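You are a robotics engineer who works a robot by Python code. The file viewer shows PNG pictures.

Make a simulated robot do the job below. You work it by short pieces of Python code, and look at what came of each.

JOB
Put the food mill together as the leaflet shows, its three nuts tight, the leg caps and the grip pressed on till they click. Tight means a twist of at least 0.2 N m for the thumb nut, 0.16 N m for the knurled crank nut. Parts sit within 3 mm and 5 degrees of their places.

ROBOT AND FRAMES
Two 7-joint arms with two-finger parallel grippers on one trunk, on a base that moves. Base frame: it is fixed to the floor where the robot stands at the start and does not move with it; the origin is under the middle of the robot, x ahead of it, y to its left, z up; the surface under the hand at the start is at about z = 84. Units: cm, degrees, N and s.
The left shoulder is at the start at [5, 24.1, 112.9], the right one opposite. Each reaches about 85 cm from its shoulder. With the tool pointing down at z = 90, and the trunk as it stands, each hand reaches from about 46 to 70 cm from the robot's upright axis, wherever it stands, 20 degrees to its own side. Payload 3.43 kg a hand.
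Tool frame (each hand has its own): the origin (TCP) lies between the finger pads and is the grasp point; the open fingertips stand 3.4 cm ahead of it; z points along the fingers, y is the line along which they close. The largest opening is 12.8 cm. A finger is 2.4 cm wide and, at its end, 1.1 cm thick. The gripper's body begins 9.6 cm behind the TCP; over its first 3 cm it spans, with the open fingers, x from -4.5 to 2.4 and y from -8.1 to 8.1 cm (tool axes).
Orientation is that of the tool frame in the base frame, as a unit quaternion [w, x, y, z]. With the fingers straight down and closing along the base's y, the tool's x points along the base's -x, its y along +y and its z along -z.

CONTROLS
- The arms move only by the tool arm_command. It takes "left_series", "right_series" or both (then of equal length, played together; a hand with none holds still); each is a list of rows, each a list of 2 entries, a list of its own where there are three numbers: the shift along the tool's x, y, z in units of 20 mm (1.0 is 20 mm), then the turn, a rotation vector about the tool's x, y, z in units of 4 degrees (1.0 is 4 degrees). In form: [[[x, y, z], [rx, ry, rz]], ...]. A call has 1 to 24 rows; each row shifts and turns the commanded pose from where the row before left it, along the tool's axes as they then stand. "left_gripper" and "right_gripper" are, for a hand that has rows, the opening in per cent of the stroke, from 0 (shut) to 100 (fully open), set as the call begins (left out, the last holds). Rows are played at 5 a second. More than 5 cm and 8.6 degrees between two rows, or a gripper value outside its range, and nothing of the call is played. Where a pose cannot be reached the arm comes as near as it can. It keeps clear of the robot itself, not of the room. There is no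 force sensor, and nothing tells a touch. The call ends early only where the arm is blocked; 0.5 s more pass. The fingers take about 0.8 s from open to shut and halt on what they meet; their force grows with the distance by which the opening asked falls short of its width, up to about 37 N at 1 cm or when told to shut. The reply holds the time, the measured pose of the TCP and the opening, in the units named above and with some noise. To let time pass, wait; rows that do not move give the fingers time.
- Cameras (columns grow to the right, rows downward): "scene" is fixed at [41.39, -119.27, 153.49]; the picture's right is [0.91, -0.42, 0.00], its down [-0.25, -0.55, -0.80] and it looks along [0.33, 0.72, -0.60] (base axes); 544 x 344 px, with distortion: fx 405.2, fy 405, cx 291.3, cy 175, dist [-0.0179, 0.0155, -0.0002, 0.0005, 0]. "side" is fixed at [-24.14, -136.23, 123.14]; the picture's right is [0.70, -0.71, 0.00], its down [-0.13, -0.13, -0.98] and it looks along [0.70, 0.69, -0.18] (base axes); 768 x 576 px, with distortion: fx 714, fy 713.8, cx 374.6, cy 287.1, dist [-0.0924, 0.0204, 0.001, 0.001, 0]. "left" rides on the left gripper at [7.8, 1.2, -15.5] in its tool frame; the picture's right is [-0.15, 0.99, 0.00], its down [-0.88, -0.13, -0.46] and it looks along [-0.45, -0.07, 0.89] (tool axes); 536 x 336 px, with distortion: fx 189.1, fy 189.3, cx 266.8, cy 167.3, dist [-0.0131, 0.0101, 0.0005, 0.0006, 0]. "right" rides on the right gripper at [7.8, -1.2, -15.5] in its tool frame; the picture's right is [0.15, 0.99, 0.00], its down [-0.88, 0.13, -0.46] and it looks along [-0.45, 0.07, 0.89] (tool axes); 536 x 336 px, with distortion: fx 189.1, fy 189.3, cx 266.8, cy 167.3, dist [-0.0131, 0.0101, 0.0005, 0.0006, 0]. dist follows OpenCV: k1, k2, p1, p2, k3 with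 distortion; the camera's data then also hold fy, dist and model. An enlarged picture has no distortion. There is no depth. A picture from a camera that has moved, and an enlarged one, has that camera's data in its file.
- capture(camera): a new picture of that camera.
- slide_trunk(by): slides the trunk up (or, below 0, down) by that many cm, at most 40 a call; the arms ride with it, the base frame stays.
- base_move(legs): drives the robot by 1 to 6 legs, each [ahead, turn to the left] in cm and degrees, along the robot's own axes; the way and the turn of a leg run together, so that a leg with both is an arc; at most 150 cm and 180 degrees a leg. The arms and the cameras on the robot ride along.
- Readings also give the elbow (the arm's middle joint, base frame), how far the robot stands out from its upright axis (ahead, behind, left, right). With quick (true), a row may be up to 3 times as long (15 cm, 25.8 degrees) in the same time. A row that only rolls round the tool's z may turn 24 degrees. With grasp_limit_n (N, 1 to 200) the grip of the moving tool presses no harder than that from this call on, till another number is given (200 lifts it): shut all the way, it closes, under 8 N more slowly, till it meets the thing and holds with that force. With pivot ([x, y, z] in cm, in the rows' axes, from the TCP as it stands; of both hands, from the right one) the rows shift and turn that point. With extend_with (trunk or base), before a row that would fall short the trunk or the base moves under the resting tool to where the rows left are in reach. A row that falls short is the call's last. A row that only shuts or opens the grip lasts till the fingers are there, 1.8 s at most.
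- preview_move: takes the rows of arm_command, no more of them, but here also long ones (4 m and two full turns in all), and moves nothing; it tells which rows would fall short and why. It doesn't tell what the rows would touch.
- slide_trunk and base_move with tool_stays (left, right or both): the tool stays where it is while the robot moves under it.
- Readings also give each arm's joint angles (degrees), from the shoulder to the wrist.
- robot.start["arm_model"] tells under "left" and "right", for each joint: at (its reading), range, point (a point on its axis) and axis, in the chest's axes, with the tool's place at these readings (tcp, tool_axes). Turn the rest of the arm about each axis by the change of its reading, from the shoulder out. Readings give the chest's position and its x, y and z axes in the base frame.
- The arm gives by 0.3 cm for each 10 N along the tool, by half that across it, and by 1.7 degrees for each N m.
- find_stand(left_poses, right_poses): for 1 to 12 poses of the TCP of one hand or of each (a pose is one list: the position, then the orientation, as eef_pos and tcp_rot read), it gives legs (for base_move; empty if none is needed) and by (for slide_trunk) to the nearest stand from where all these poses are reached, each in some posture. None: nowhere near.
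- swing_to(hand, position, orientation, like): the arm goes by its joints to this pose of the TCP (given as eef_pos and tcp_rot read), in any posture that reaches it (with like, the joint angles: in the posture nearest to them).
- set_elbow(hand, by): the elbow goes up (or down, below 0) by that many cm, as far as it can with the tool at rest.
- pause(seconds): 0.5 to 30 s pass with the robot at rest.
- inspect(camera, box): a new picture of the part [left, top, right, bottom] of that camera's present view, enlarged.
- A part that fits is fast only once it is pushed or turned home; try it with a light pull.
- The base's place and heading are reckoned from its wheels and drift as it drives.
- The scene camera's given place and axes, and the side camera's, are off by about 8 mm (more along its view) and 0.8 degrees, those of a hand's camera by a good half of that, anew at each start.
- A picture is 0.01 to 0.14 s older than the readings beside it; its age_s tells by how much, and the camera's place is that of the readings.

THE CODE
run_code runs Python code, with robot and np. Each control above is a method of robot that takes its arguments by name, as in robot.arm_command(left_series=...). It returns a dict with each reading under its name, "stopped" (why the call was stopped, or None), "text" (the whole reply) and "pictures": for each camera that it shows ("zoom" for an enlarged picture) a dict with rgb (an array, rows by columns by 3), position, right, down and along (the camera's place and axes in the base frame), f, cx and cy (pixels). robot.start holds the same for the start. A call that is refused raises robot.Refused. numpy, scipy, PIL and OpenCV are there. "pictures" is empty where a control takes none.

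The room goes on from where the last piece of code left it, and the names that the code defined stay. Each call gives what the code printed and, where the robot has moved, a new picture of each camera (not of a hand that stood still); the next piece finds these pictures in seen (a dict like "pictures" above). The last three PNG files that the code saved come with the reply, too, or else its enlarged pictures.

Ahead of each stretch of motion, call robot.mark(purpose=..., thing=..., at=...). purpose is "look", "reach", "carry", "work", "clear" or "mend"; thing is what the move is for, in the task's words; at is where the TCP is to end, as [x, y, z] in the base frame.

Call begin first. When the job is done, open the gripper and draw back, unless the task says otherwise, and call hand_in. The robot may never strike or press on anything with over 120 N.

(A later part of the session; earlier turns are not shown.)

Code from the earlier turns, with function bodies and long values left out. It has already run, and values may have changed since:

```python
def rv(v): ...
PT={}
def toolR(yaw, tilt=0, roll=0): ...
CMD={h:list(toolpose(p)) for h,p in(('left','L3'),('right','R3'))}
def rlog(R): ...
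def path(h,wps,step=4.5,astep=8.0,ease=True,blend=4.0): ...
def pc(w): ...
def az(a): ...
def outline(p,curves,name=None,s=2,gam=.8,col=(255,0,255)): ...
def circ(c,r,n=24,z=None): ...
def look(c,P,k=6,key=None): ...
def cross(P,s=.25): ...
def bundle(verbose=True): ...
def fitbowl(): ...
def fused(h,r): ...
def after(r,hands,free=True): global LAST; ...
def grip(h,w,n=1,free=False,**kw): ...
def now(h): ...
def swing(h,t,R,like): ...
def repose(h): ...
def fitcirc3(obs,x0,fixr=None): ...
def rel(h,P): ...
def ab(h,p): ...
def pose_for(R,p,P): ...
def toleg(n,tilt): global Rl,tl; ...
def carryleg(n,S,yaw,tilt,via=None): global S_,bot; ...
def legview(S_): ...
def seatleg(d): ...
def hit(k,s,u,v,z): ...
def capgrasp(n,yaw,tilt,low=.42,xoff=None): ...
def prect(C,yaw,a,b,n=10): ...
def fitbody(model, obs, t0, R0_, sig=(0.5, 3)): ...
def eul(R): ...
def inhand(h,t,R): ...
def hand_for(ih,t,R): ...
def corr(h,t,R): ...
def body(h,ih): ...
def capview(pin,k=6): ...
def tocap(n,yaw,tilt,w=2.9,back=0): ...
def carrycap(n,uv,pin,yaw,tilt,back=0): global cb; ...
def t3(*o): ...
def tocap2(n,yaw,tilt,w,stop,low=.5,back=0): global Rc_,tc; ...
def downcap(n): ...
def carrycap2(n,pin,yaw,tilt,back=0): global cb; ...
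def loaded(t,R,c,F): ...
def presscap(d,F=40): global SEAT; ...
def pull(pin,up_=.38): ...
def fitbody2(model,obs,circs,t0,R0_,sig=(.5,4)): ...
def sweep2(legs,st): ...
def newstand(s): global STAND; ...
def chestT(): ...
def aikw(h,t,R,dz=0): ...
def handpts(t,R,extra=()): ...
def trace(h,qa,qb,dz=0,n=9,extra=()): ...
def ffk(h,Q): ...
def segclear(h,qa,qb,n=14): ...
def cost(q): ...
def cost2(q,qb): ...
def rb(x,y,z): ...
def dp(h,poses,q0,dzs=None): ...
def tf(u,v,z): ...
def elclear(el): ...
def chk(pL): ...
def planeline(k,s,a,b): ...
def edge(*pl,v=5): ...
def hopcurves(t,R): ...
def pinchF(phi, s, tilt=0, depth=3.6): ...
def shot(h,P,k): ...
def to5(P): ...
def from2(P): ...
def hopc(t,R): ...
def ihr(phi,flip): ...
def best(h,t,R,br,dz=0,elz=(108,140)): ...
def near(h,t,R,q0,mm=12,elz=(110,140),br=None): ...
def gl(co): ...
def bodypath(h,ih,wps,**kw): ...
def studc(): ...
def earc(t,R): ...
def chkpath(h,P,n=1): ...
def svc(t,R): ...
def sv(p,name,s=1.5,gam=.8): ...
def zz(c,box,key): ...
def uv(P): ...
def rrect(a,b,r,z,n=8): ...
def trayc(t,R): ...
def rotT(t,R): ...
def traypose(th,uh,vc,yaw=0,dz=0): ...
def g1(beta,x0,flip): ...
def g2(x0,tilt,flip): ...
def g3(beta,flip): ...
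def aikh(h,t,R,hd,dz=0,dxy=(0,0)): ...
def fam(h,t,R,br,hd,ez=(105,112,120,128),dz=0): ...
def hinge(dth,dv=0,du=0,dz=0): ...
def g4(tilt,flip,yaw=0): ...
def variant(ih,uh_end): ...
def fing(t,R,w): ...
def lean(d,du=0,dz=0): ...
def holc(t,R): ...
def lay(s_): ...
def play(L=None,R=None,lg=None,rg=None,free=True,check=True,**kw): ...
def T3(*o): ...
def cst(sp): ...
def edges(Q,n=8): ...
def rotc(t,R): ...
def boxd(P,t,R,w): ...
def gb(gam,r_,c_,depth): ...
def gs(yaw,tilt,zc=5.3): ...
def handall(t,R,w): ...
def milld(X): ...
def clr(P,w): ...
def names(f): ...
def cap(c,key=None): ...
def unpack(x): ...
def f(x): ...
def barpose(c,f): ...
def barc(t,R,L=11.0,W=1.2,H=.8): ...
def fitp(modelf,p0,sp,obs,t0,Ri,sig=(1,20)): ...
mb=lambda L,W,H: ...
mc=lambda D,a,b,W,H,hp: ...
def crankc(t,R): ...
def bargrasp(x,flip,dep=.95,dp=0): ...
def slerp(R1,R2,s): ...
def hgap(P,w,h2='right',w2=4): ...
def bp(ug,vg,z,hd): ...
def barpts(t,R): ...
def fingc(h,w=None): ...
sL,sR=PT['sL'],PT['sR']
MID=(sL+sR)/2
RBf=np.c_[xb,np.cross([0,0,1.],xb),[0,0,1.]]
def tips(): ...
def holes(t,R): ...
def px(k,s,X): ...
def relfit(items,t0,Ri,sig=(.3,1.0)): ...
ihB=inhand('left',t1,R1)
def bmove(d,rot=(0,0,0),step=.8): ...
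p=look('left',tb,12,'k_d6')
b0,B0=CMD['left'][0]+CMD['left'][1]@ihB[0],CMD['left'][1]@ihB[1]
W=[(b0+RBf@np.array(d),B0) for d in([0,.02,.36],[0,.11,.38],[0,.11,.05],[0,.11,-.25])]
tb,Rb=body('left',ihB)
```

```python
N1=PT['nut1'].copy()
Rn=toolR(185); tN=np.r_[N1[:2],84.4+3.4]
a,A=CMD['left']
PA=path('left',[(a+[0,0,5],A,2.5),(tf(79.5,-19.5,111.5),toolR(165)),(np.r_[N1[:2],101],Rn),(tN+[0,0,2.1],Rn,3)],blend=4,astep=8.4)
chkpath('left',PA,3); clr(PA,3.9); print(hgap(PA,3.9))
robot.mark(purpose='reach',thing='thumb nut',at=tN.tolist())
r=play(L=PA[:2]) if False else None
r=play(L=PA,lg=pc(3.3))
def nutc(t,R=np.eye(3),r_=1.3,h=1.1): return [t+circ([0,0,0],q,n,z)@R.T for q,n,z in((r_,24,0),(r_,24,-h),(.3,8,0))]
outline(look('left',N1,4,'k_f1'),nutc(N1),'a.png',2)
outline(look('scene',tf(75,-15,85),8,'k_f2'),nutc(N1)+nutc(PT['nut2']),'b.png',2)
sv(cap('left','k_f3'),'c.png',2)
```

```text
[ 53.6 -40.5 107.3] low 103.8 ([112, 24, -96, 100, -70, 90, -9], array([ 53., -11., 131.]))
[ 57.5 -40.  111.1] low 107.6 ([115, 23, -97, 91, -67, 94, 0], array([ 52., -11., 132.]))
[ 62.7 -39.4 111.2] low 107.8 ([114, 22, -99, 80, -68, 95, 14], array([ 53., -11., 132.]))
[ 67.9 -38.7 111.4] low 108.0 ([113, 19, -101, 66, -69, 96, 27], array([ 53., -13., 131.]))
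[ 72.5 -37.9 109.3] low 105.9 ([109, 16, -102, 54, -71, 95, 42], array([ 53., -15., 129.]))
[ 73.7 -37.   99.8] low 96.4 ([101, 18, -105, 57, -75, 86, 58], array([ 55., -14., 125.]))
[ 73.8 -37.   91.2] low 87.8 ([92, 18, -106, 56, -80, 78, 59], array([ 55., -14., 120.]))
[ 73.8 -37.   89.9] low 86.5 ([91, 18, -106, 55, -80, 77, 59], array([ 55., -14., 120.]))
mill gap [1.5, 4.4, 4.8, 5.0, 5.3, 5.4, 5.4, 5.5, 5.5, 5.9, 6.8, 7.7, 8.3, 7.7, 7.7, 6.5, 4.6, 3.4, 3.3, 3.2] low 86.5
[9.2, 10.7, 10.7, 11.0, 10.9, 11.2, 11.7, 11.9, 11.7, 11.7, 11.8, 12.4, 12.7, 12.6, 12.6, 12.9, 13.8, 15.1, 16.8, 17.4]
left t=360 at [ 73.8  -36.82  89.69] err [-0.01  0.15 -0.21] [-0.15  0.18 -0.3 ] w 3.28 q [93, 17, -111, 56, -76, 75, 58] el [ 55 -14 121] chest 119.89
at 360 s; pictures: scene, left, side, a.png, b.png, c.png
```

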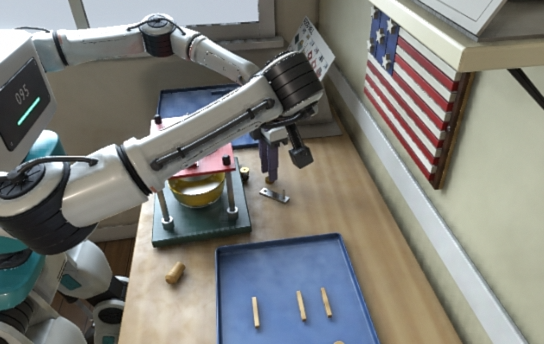

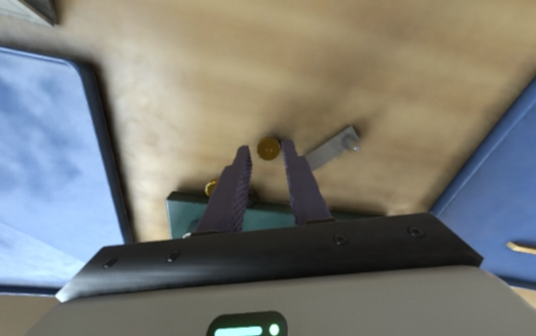

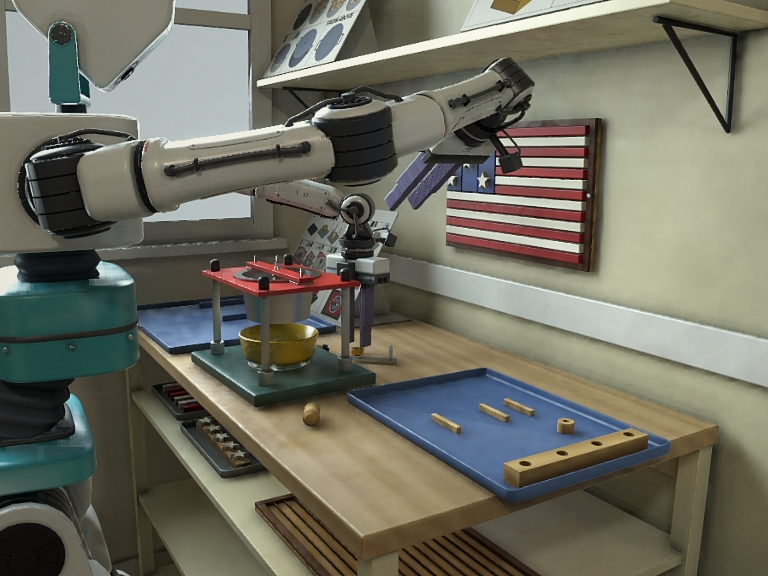

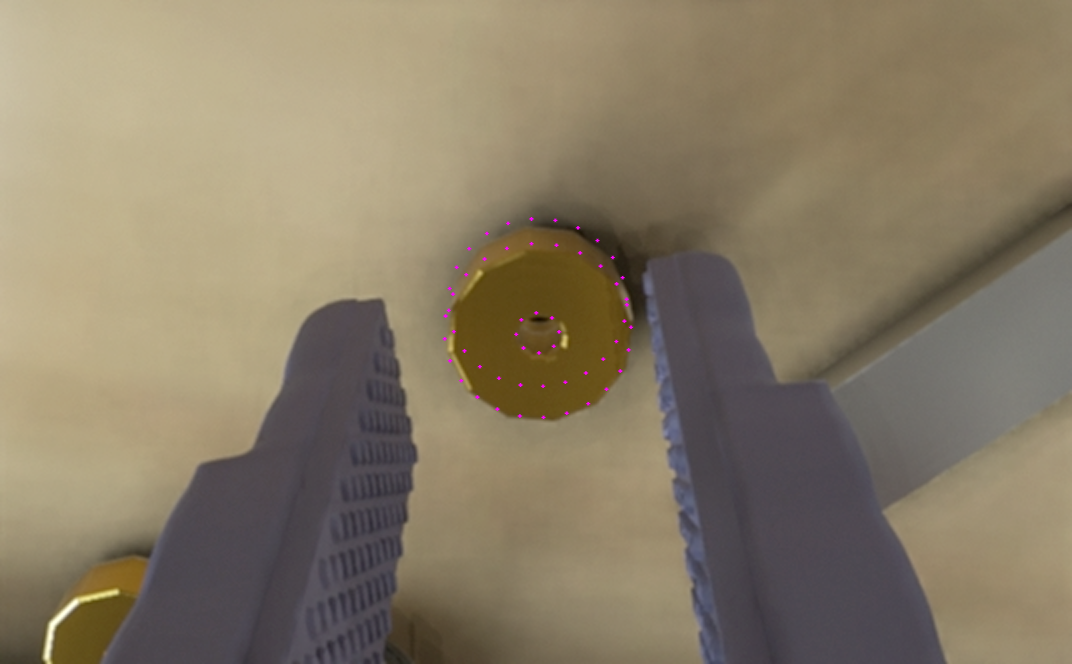

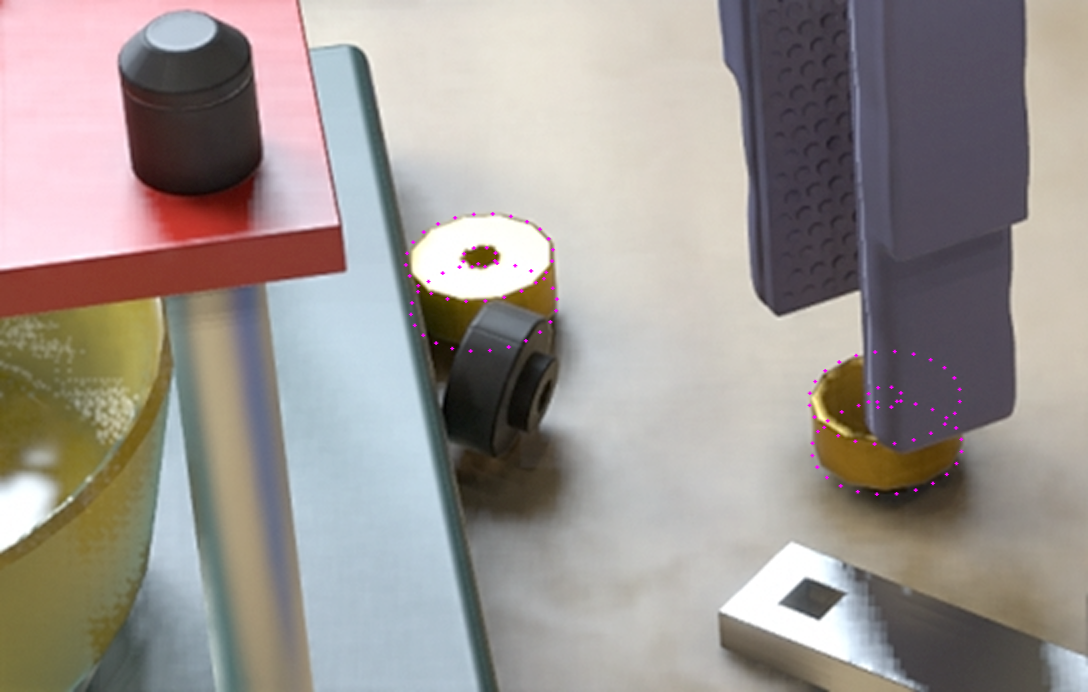

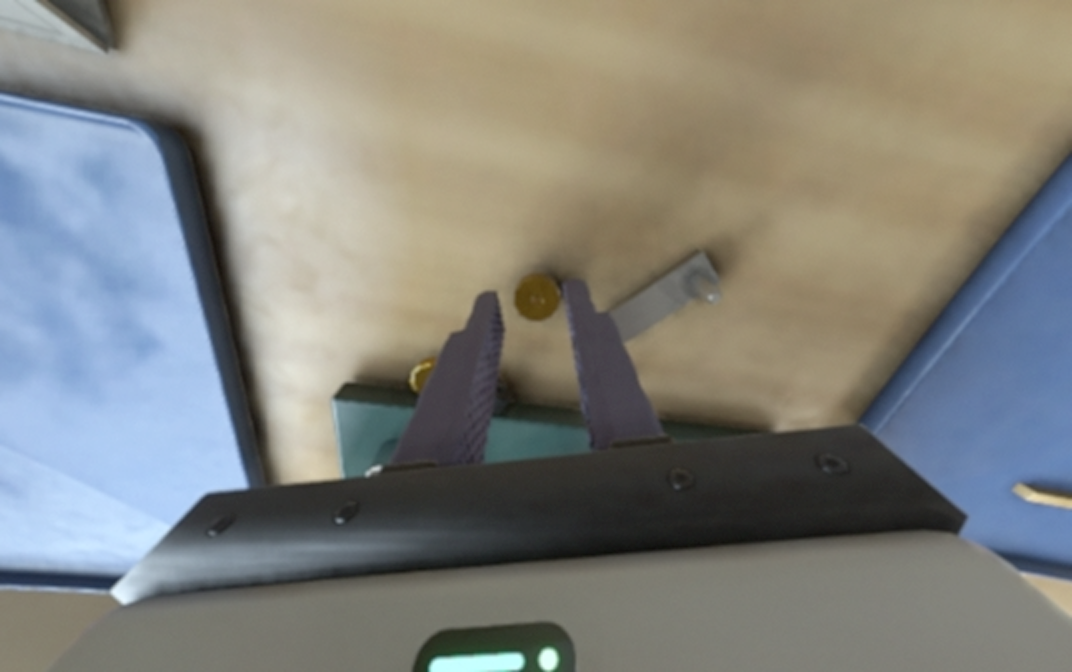

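```python
N1m=hit('k_f1',2,541,335,N1[2]); a,A=now('left'); print(N1m-N1,A.T@(N1m-a))
t,R=corr('left',np.r_[N1m[:2],84.4+3.4],Rn)
r=play(L=path('left',[(t,R,1.2)]),free=False)
r=grip('left',0,grasp_limit_n=20)
a,A=now('left'); print(A.T@(N1m-a))
outline(look('left',N1,6,'k_f4'),nutc(N1m),'a.png',2)
outline(look('side',N1,12,'k_f5'),nutc(N1m)+fingc('left'),'b.png',1.4)
```

```text
[-0.04 -0.05  0.  ] [-0.03  0.18  4.35]
left t=361 at [ 73.82 -37.15  87.89] err [ 0.04 -0.05 -0.03] [0.25 0.11 0.02] w 3.28 q [91, 16, -112, 54, -76, 74, 58] el [ 55 -15 120] chest 119.89 
left t=362 at [ 73.83 -37.16  87.88] err [ 0.05 -0.06 -0.04] [0.21 0.11 0.02] w 2.36 q [91, 16, -112, 54, -76, 74, 58] el [ 55 -15 120] chest 119.89 
[-0.04 -0.14  2.54]
at 362 s; pictures: scene, left, side, a.png, b.png
```

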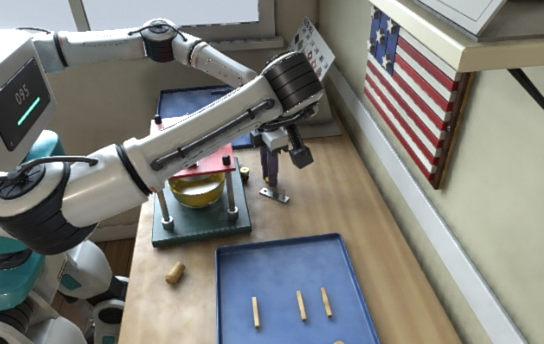

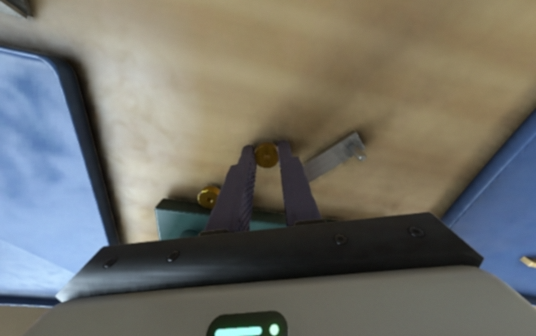

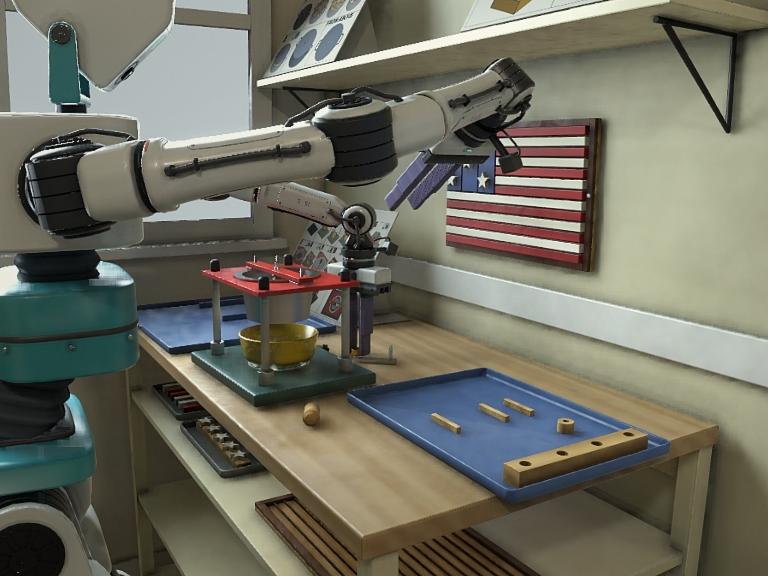

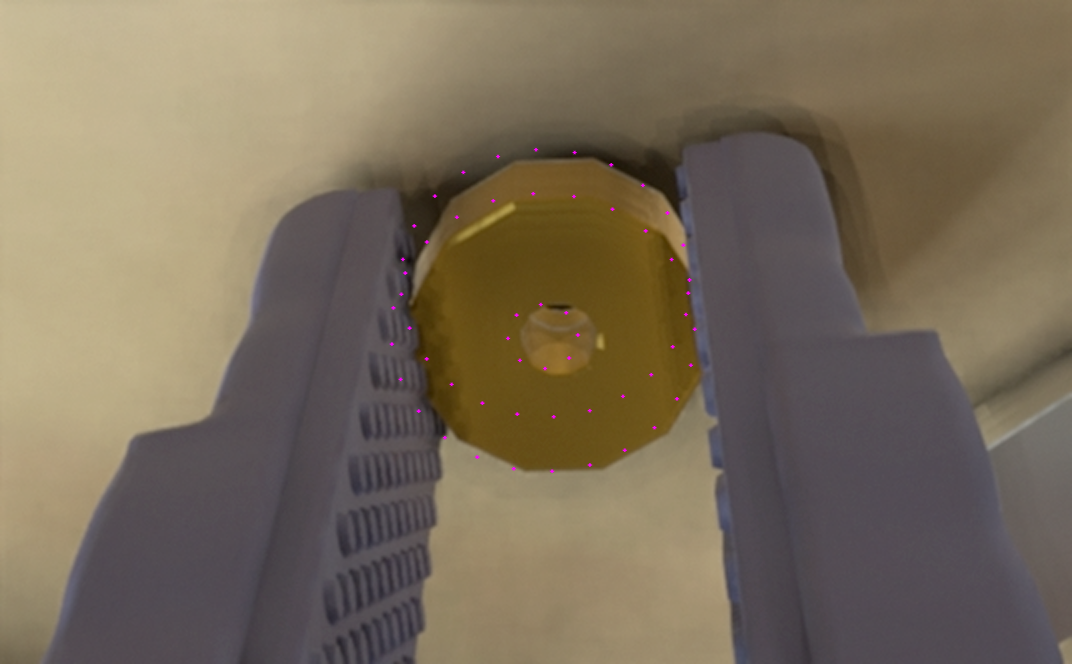

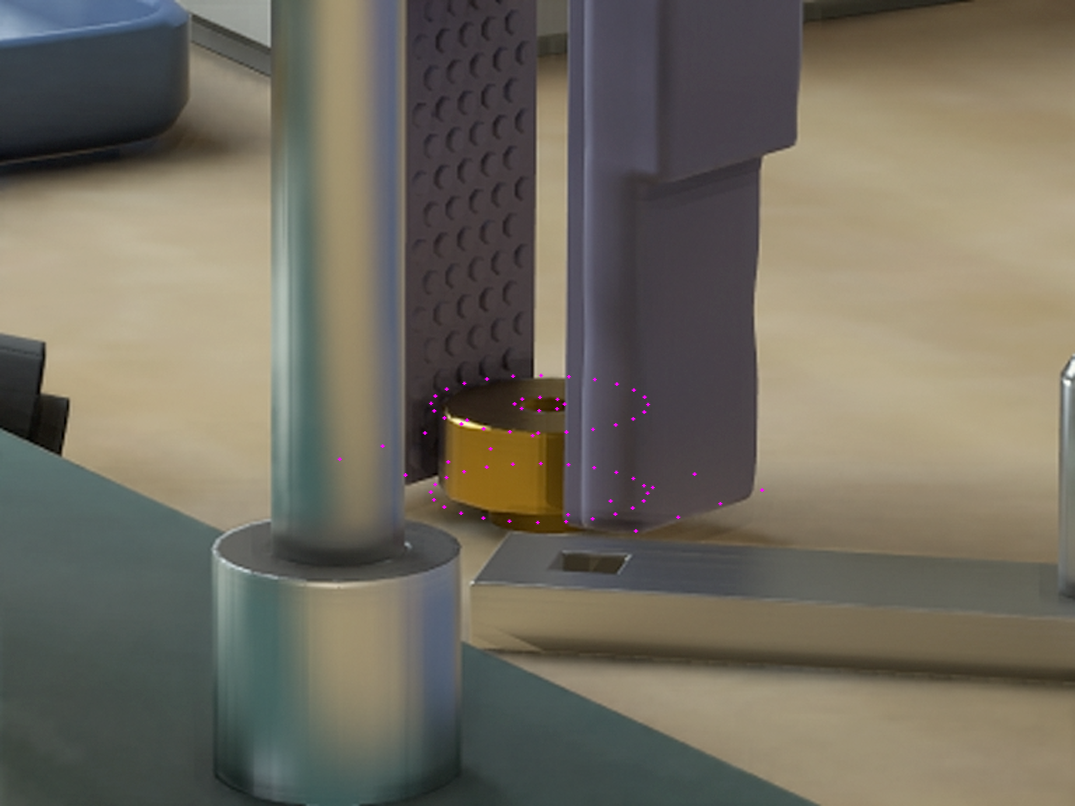

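```python
Nh=hit('k_f4',2,558,339,N1[2]); ihN=inhand('left',Nh,np.eye(3)); print(ihN[0])
ihN=(ihN[0],np.diag([1.,-1,-1]))
NH=1.42  # nut top above its bottom
YS=250
a,A=CMD['left']
Rs=toolR(YS); th=np.r_[sR[:2],sR[2]+.45+NH]-Rs@ihN[0]
PA=path('left',[(a+[0,0,3],A,2.),(np.r_[a[:2],110.5],toolR(212)),(th+[0,0,2.5],Rs),(th,Rs,1.8)],blend=4,astep=8.4)
chkpath('left',PA,3); clr(PA,2.4); print(hgap(PA,2.4))
robot.mark(purpose='carry',thing='thumb nut',at=(th-[0,0,1]).tolist())
r=play(L=PA)
tn,Rn_=body('left',ihN); print(tn-sR,Rn_[:,2])
def nutall(t,R): return nutc(t,R)+[t+circ([0,0,0],.6,12,-NH)@R.T]
outline(look('left',tn,6,'k_g1'),nutall(tn,Rn_)+[circ(sR,.3,10)],'a.png',2)
outline(look('right',sR+[0,0,.5],8,'k_g2'),nutall(tn,Rn_)+[circ(sR,.3,10)],'b.png',2)
outline(look('side',sR+[0,0,.5],14,'k_g3'),nutall(tn,Rn_)+[circ(sR,.3,10)],'c.png',1.4)
```

```text
[-0.09 -0.01  2.54]
[ 73.8 -37.1  89. ] low 85.6 ([92, 17, -111, 55, -77, 74, 59], array([ 55., -15., 120.]))
[ 73.8 -37.1 101.6] low 98.2 ([105, 17, -110, 56, -70, 86, 73], array([ 54., -14., 127.]))
[ 68.6 -39.1 110.8] low 107.4 ([114, 18, -106, 64, -66, 93, 103], array([ 53., -14., 132.]))
[ 56.2 -43.9 111.5] low 108.1 ([116, 16, -97, 86, -65, 92, 149], array([ 52., -14., 133.]))
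[ 52.5 -45.4 109.2] low 105.8 ([113, 15, -95, 92, -67, 90, 164], array([ 53., -15., 132.]))
[ 52.5 -45.4 109.2] low 105.8 ([113, 15, -95, 92, -67, 90, 164], array([ 53., -15., 132.]))
mill gap [3.2, 2.9, 4.3, 7.4, 7.3, 7.2, 5.5, 5.2, 4.8, 3.6, 3.4, 2.1, 1.6] low 85.6
[17.2, 15.7, 13.6, 12.9, 13.3, 13.1, 11.1, 9.2, 8.2, 7.2, 6.7, 5.7, 5.3]
left t=365 at [ 52.36 -45.61 109.11] err [-0.11 -0.21 -0.06] [-0.15  0.18  0.04] w 2.36 q [124, 12, -108, 92, -56, 80, 158] el [ 50 -16 137] chest 119.94 
[-0.12 -0.21  1.81] [0. 0. 1.]
at 365 s; pictures: scene, left, side, a.png, b.png, c.png
```

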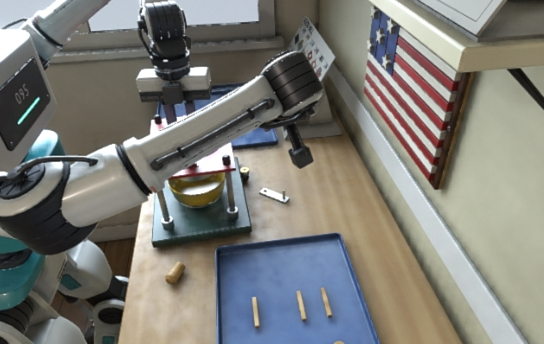

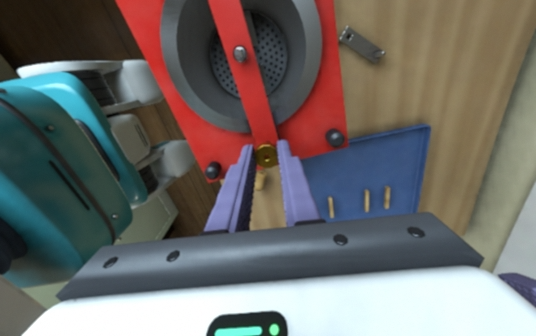

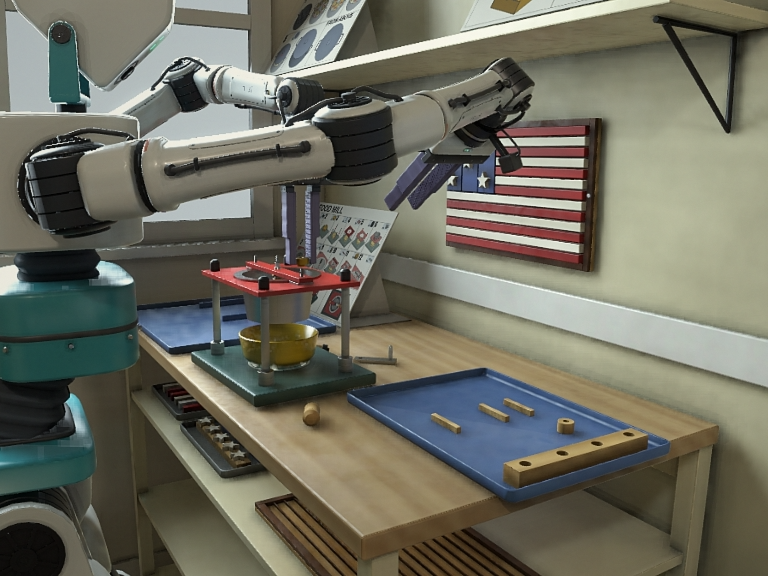

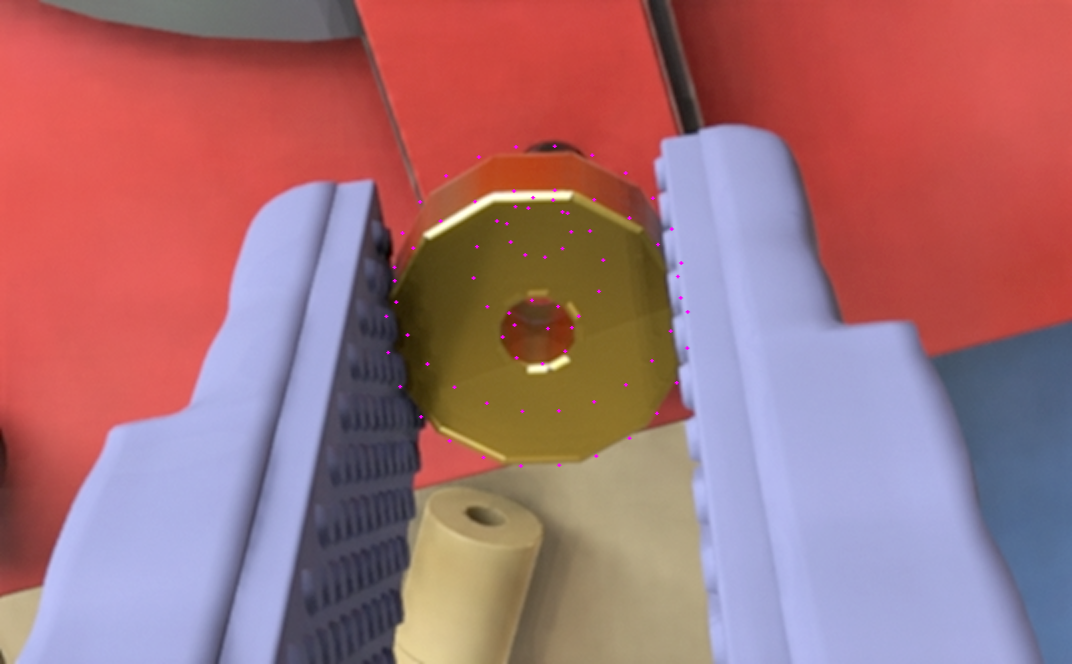

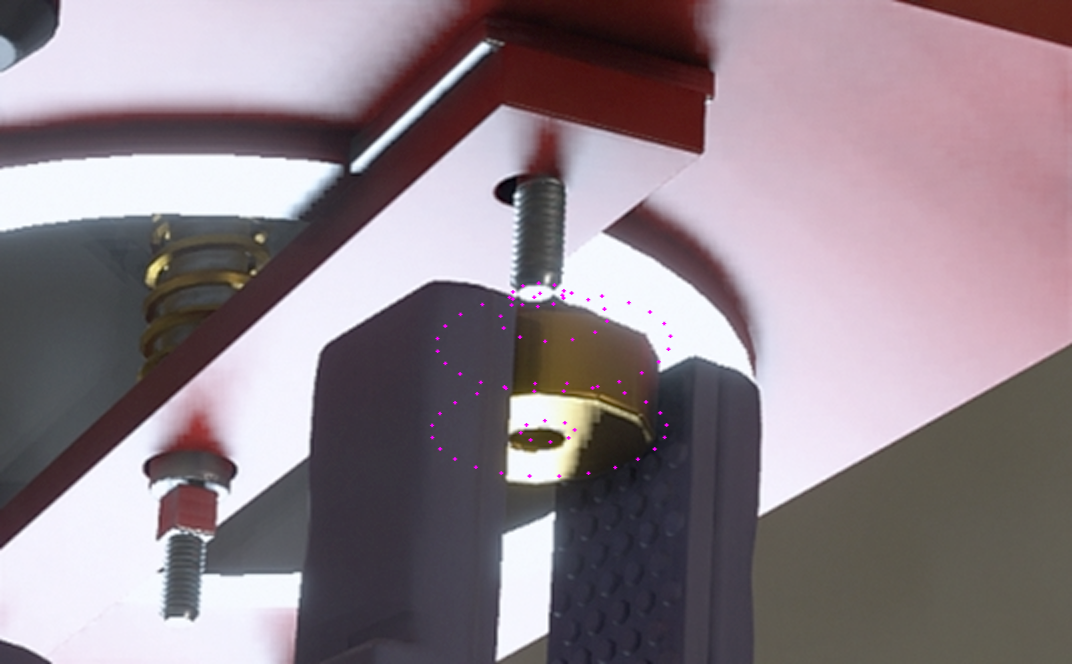

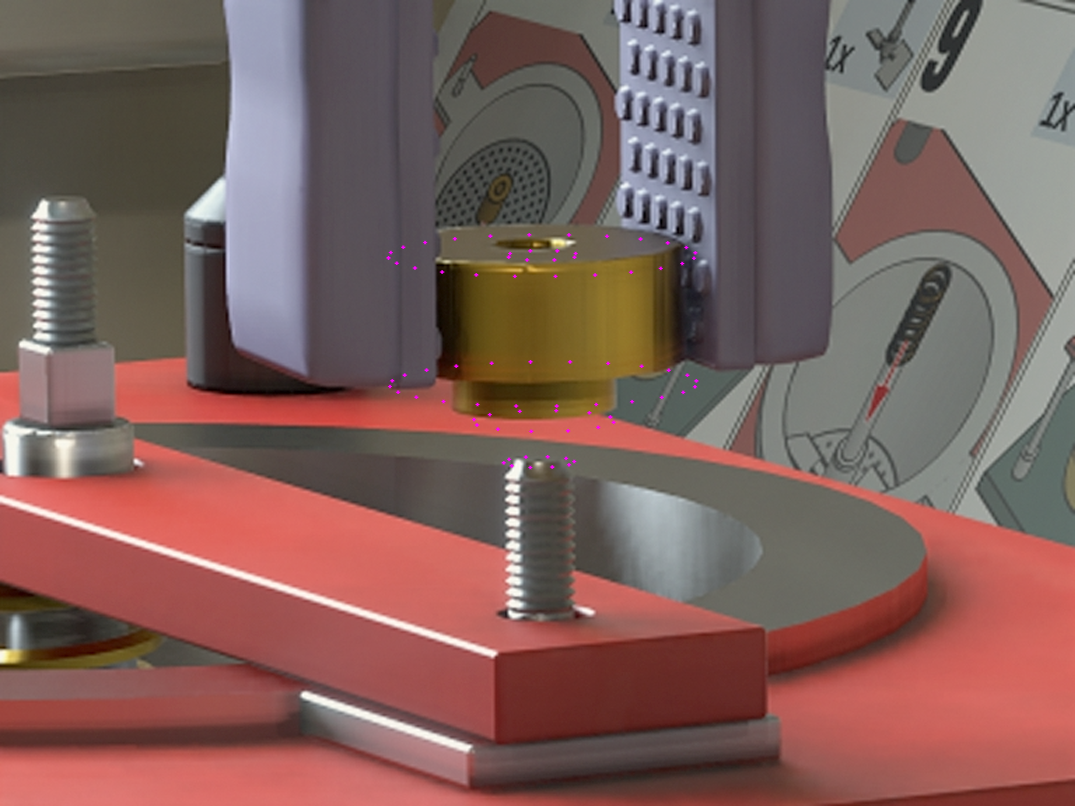

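```python
def reltri(ref,*it):
    """it: (key,s,obs px,ref px) -> offset of the point from the reference point"""
    return T3(*[(k,s)+tuple(np.array(o,float)-(np.array(ro,float)-px(k,s,ref))) for k,s,o,ro in it])-ref
d=reltri(sR,('k_g3',1.4,(535,243),(540,462)),('k_g2',2,(536,438),(537,293))); print(d)
print('left cam check',px('k_g1',2,sR+[0,0,-1.3]),px('k_g1',2,sR+[0,0,-1.3]+.42*az(YS+180)), 'cmd nut',CMD['left'][0]+CMD['left'][1]@ihN[0]-sR)
# leaflet, steps 11-14
sv(look('side',tf(100,10,100),5,'k_g4'),'a.png',1.6)
```

```text
[-0.06 -0.05  1.88]
left cam check [539.51 178.08] [533.1  137.54] cmd nut [-0.05 -0.09  1.85]
at 365 s; pictures: a.png
```

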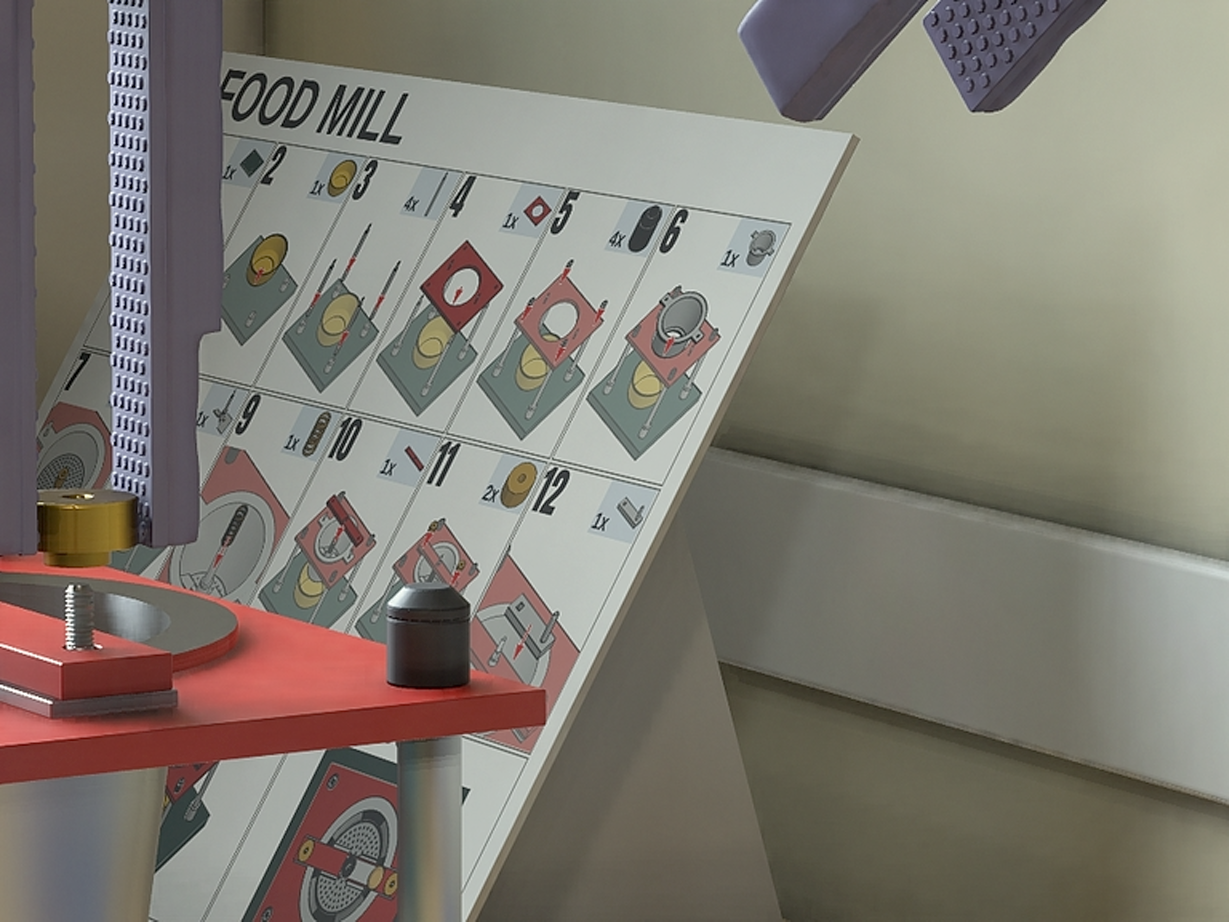

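```python
robot.mark(purpose='carry',thing='thumb nut',at=(CMD['left'][0]-[0,0,.9]).tolist())
a,A=CMD['left']; zc0=a[2]; top0=1.88   # nut top above stud top at command height zc0
r=play(L=[(a+[.06,.05,-.25],A),(a+[.06,.05,-.55],A),(a+[.06,.05,-.8],A)],free=False)
sv(look('side',sR+[0,0,.5],14,'k_g5'),'c.png',1.4)
sv(look('right',sR+[0,0,.5],8,'k_g6'),'b.png',2)
sv(look('left',body('left',ihN)[0],6,'k_g7'),'a.png',2)
```

```text
left t=366 at [ 52.53 -45.41 108.3 ] err [ 0.04  0.02 -0.05] [-0.04  0.23  0.01] w 2.36 q [124, 13, -109, 92, -57, 80, 158] el [ 50 -16 136] chest 119.94
at 366 s; pictures: scene, left, side, c.png, b.png, a.png
```

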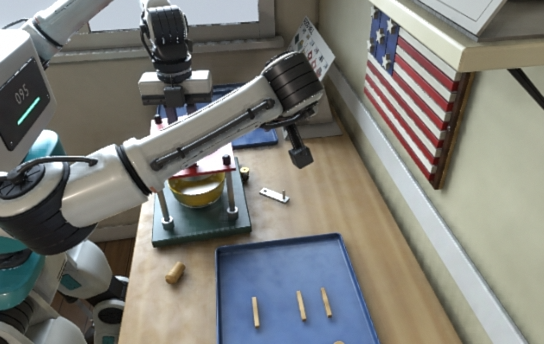

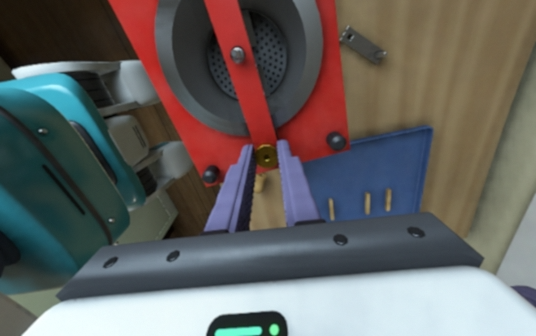

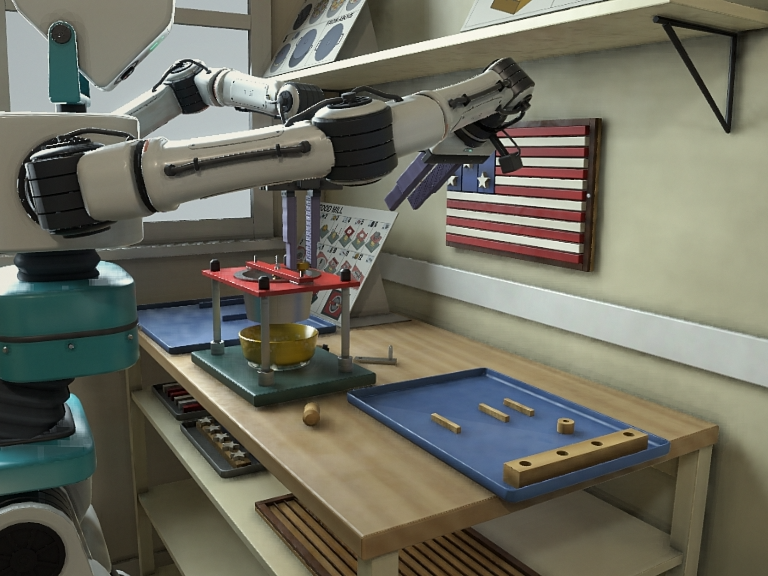

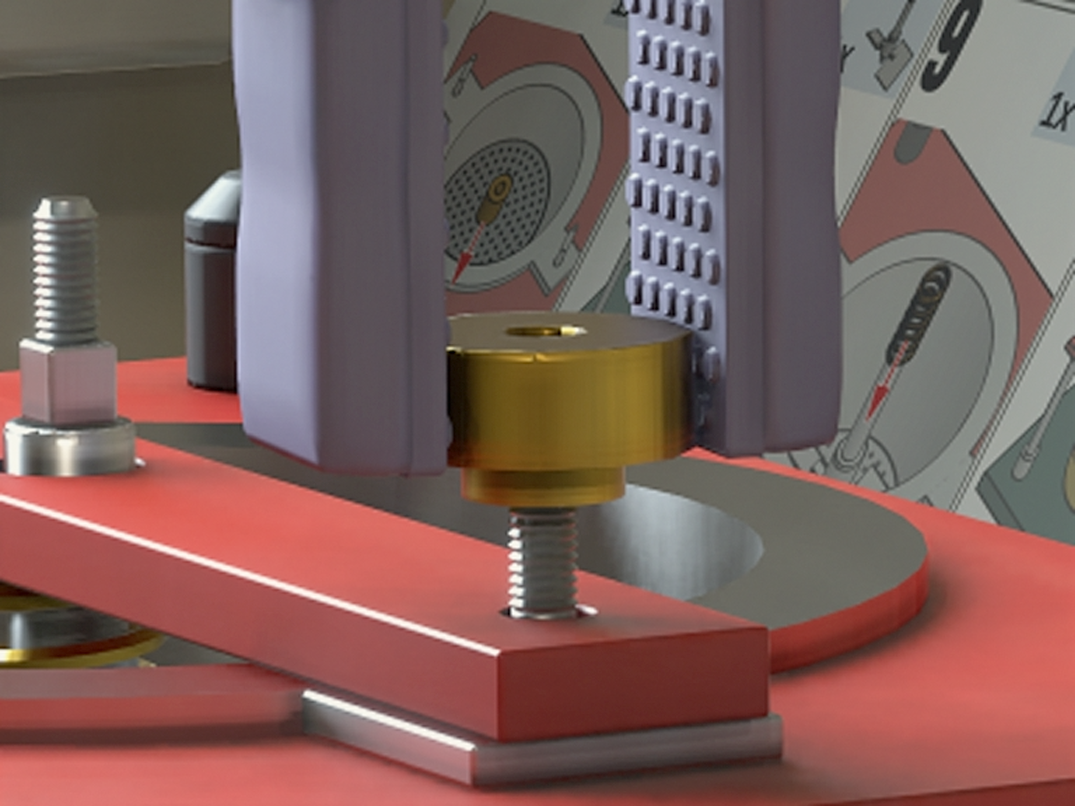

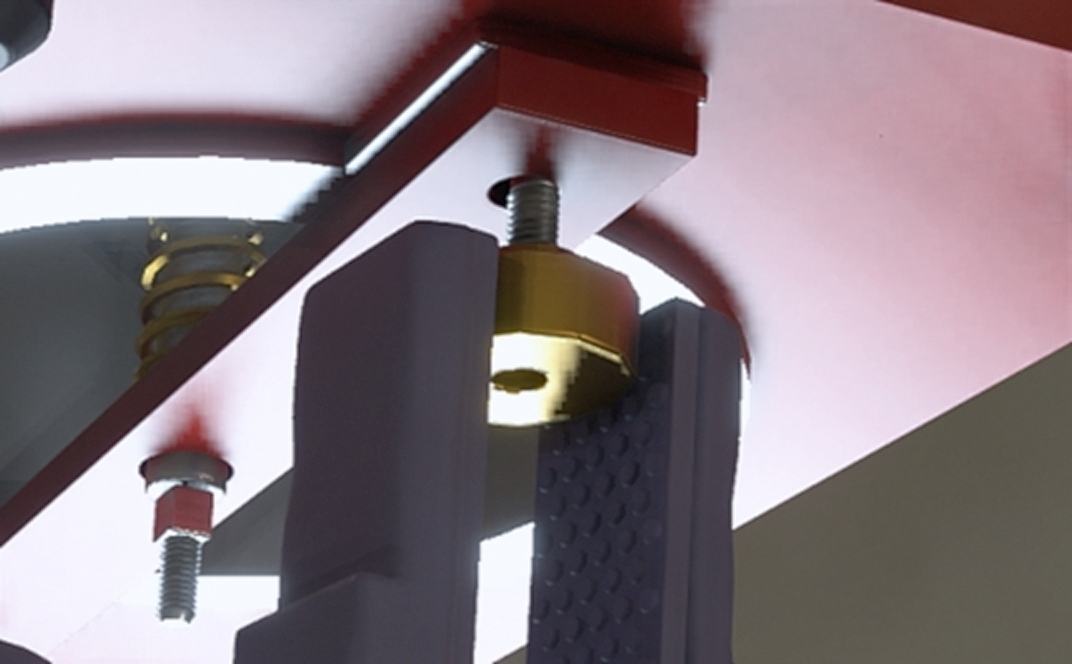

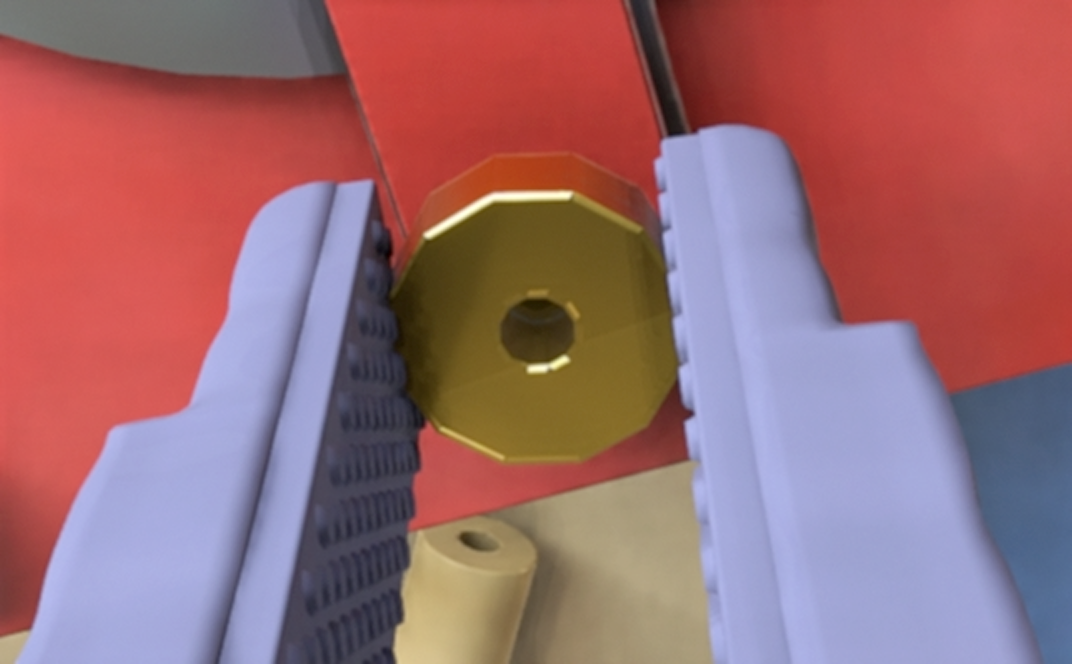

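```python
a,A=CMD['left']
r=play(L=[(a+[-.03,-.03,-.15],A),(a+[-.03,-.03,-.3],A)],free=False)
sv(look('side',sR+[0,0,.5],14,'k_g8'),'c.png',1.4)
sv(look('right',sR+[0,0,.5],8,'k_g9'),'b.png',2)
```

```text
left t=367 at [ 52.55 -45.48 108.12] err [ 0.08 -0.02  0.08] [-0.03  0.14  0.02] w 2.36 q [123, 13, -109, 93, -57, 79, 158] el [ 50 -16 136] chest 119.94
at 367 s; pictures: scene, side, c.png, b.png
```

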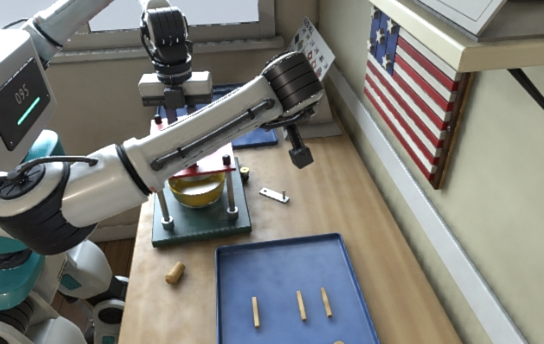

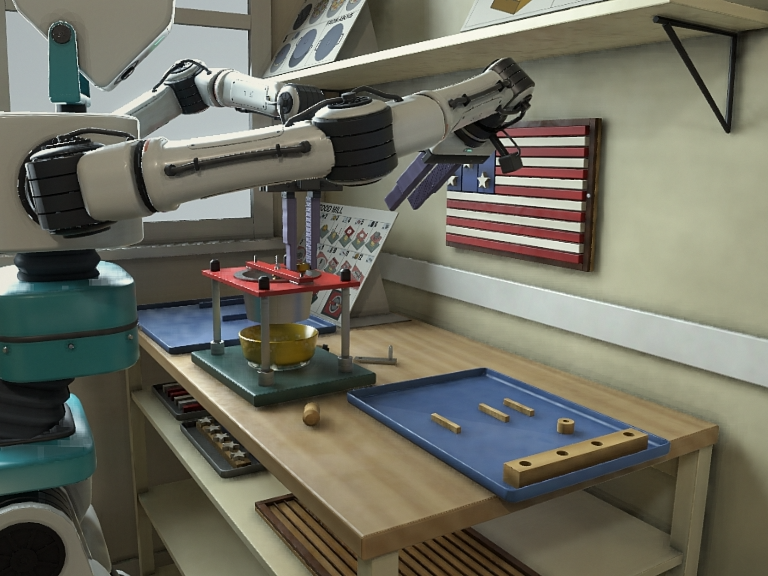

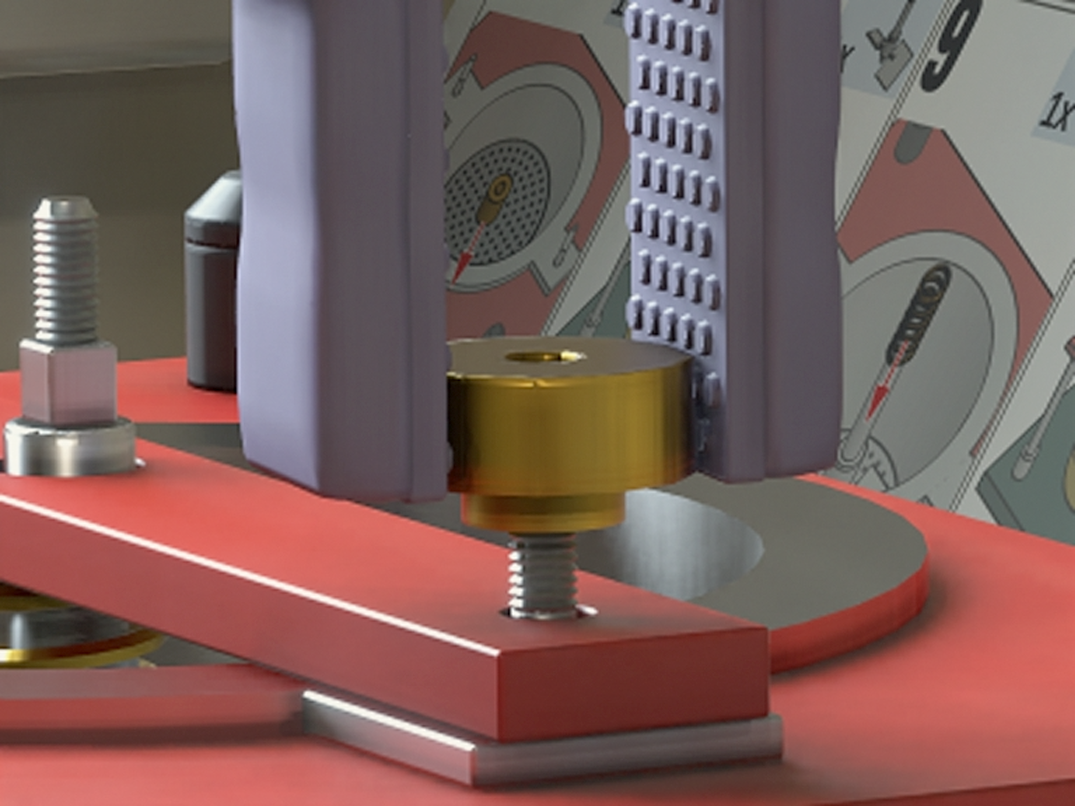

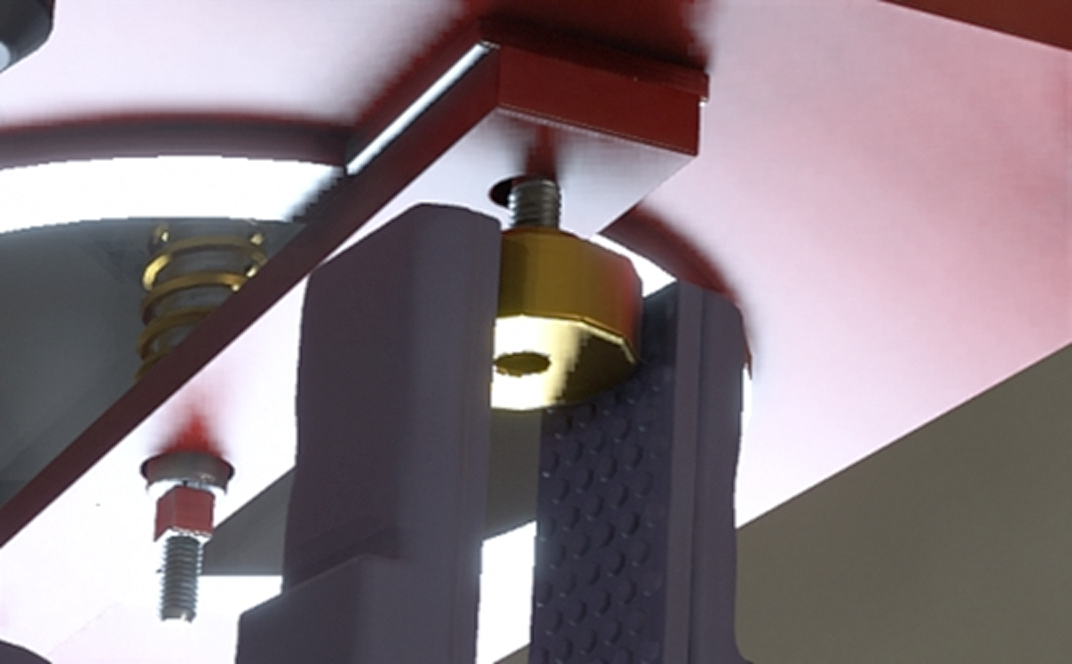

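```python
def spin(deg,dz,h='left',ih=None,step=22,**kw):
    """turn clockwise (from above) by deg about the held nut's axis while sinking by dz"""
    ih=ih or ihN; a,A=CMD[h]; c=a+A@ih[0]; n=max(1,int(np.ceil(abs(deg)/step)))
    P=[]
    for i in range(1,n+1):
        R=A@rv([0,0,np.radians(deg*i/n)]); P.append((c-[0,0,dz*i/n]-R@ih[0],R))
    return play(**{h[0].upper():P},free=False,**kw)
robot.mark(purpose='work',thing='thumb nut',at=(CMD['left'][0]-[0,0,.8]).tolist())
try:
    r=spin(88,.15)
except robot.Refused as e: print('refused',e)
sv(look('side',sR+[0,0,.5],14,'k_h1'),'c.png',1.4)
sv(look('left',body('left',ihN)[0],6,'k_h2'),'a.png',2)
```

```text
left t=368 at [ 52.61 -45.53 108.02] err [0.1  0.05 0.12] [0.08 0.18 0.43] w 2.36 q [113, 15, -97, 92, -67, 88, 76] el [ 52 -15 132] chest 119.94
at 368 s; pictures: scene, left, side, c.png, a.png
```

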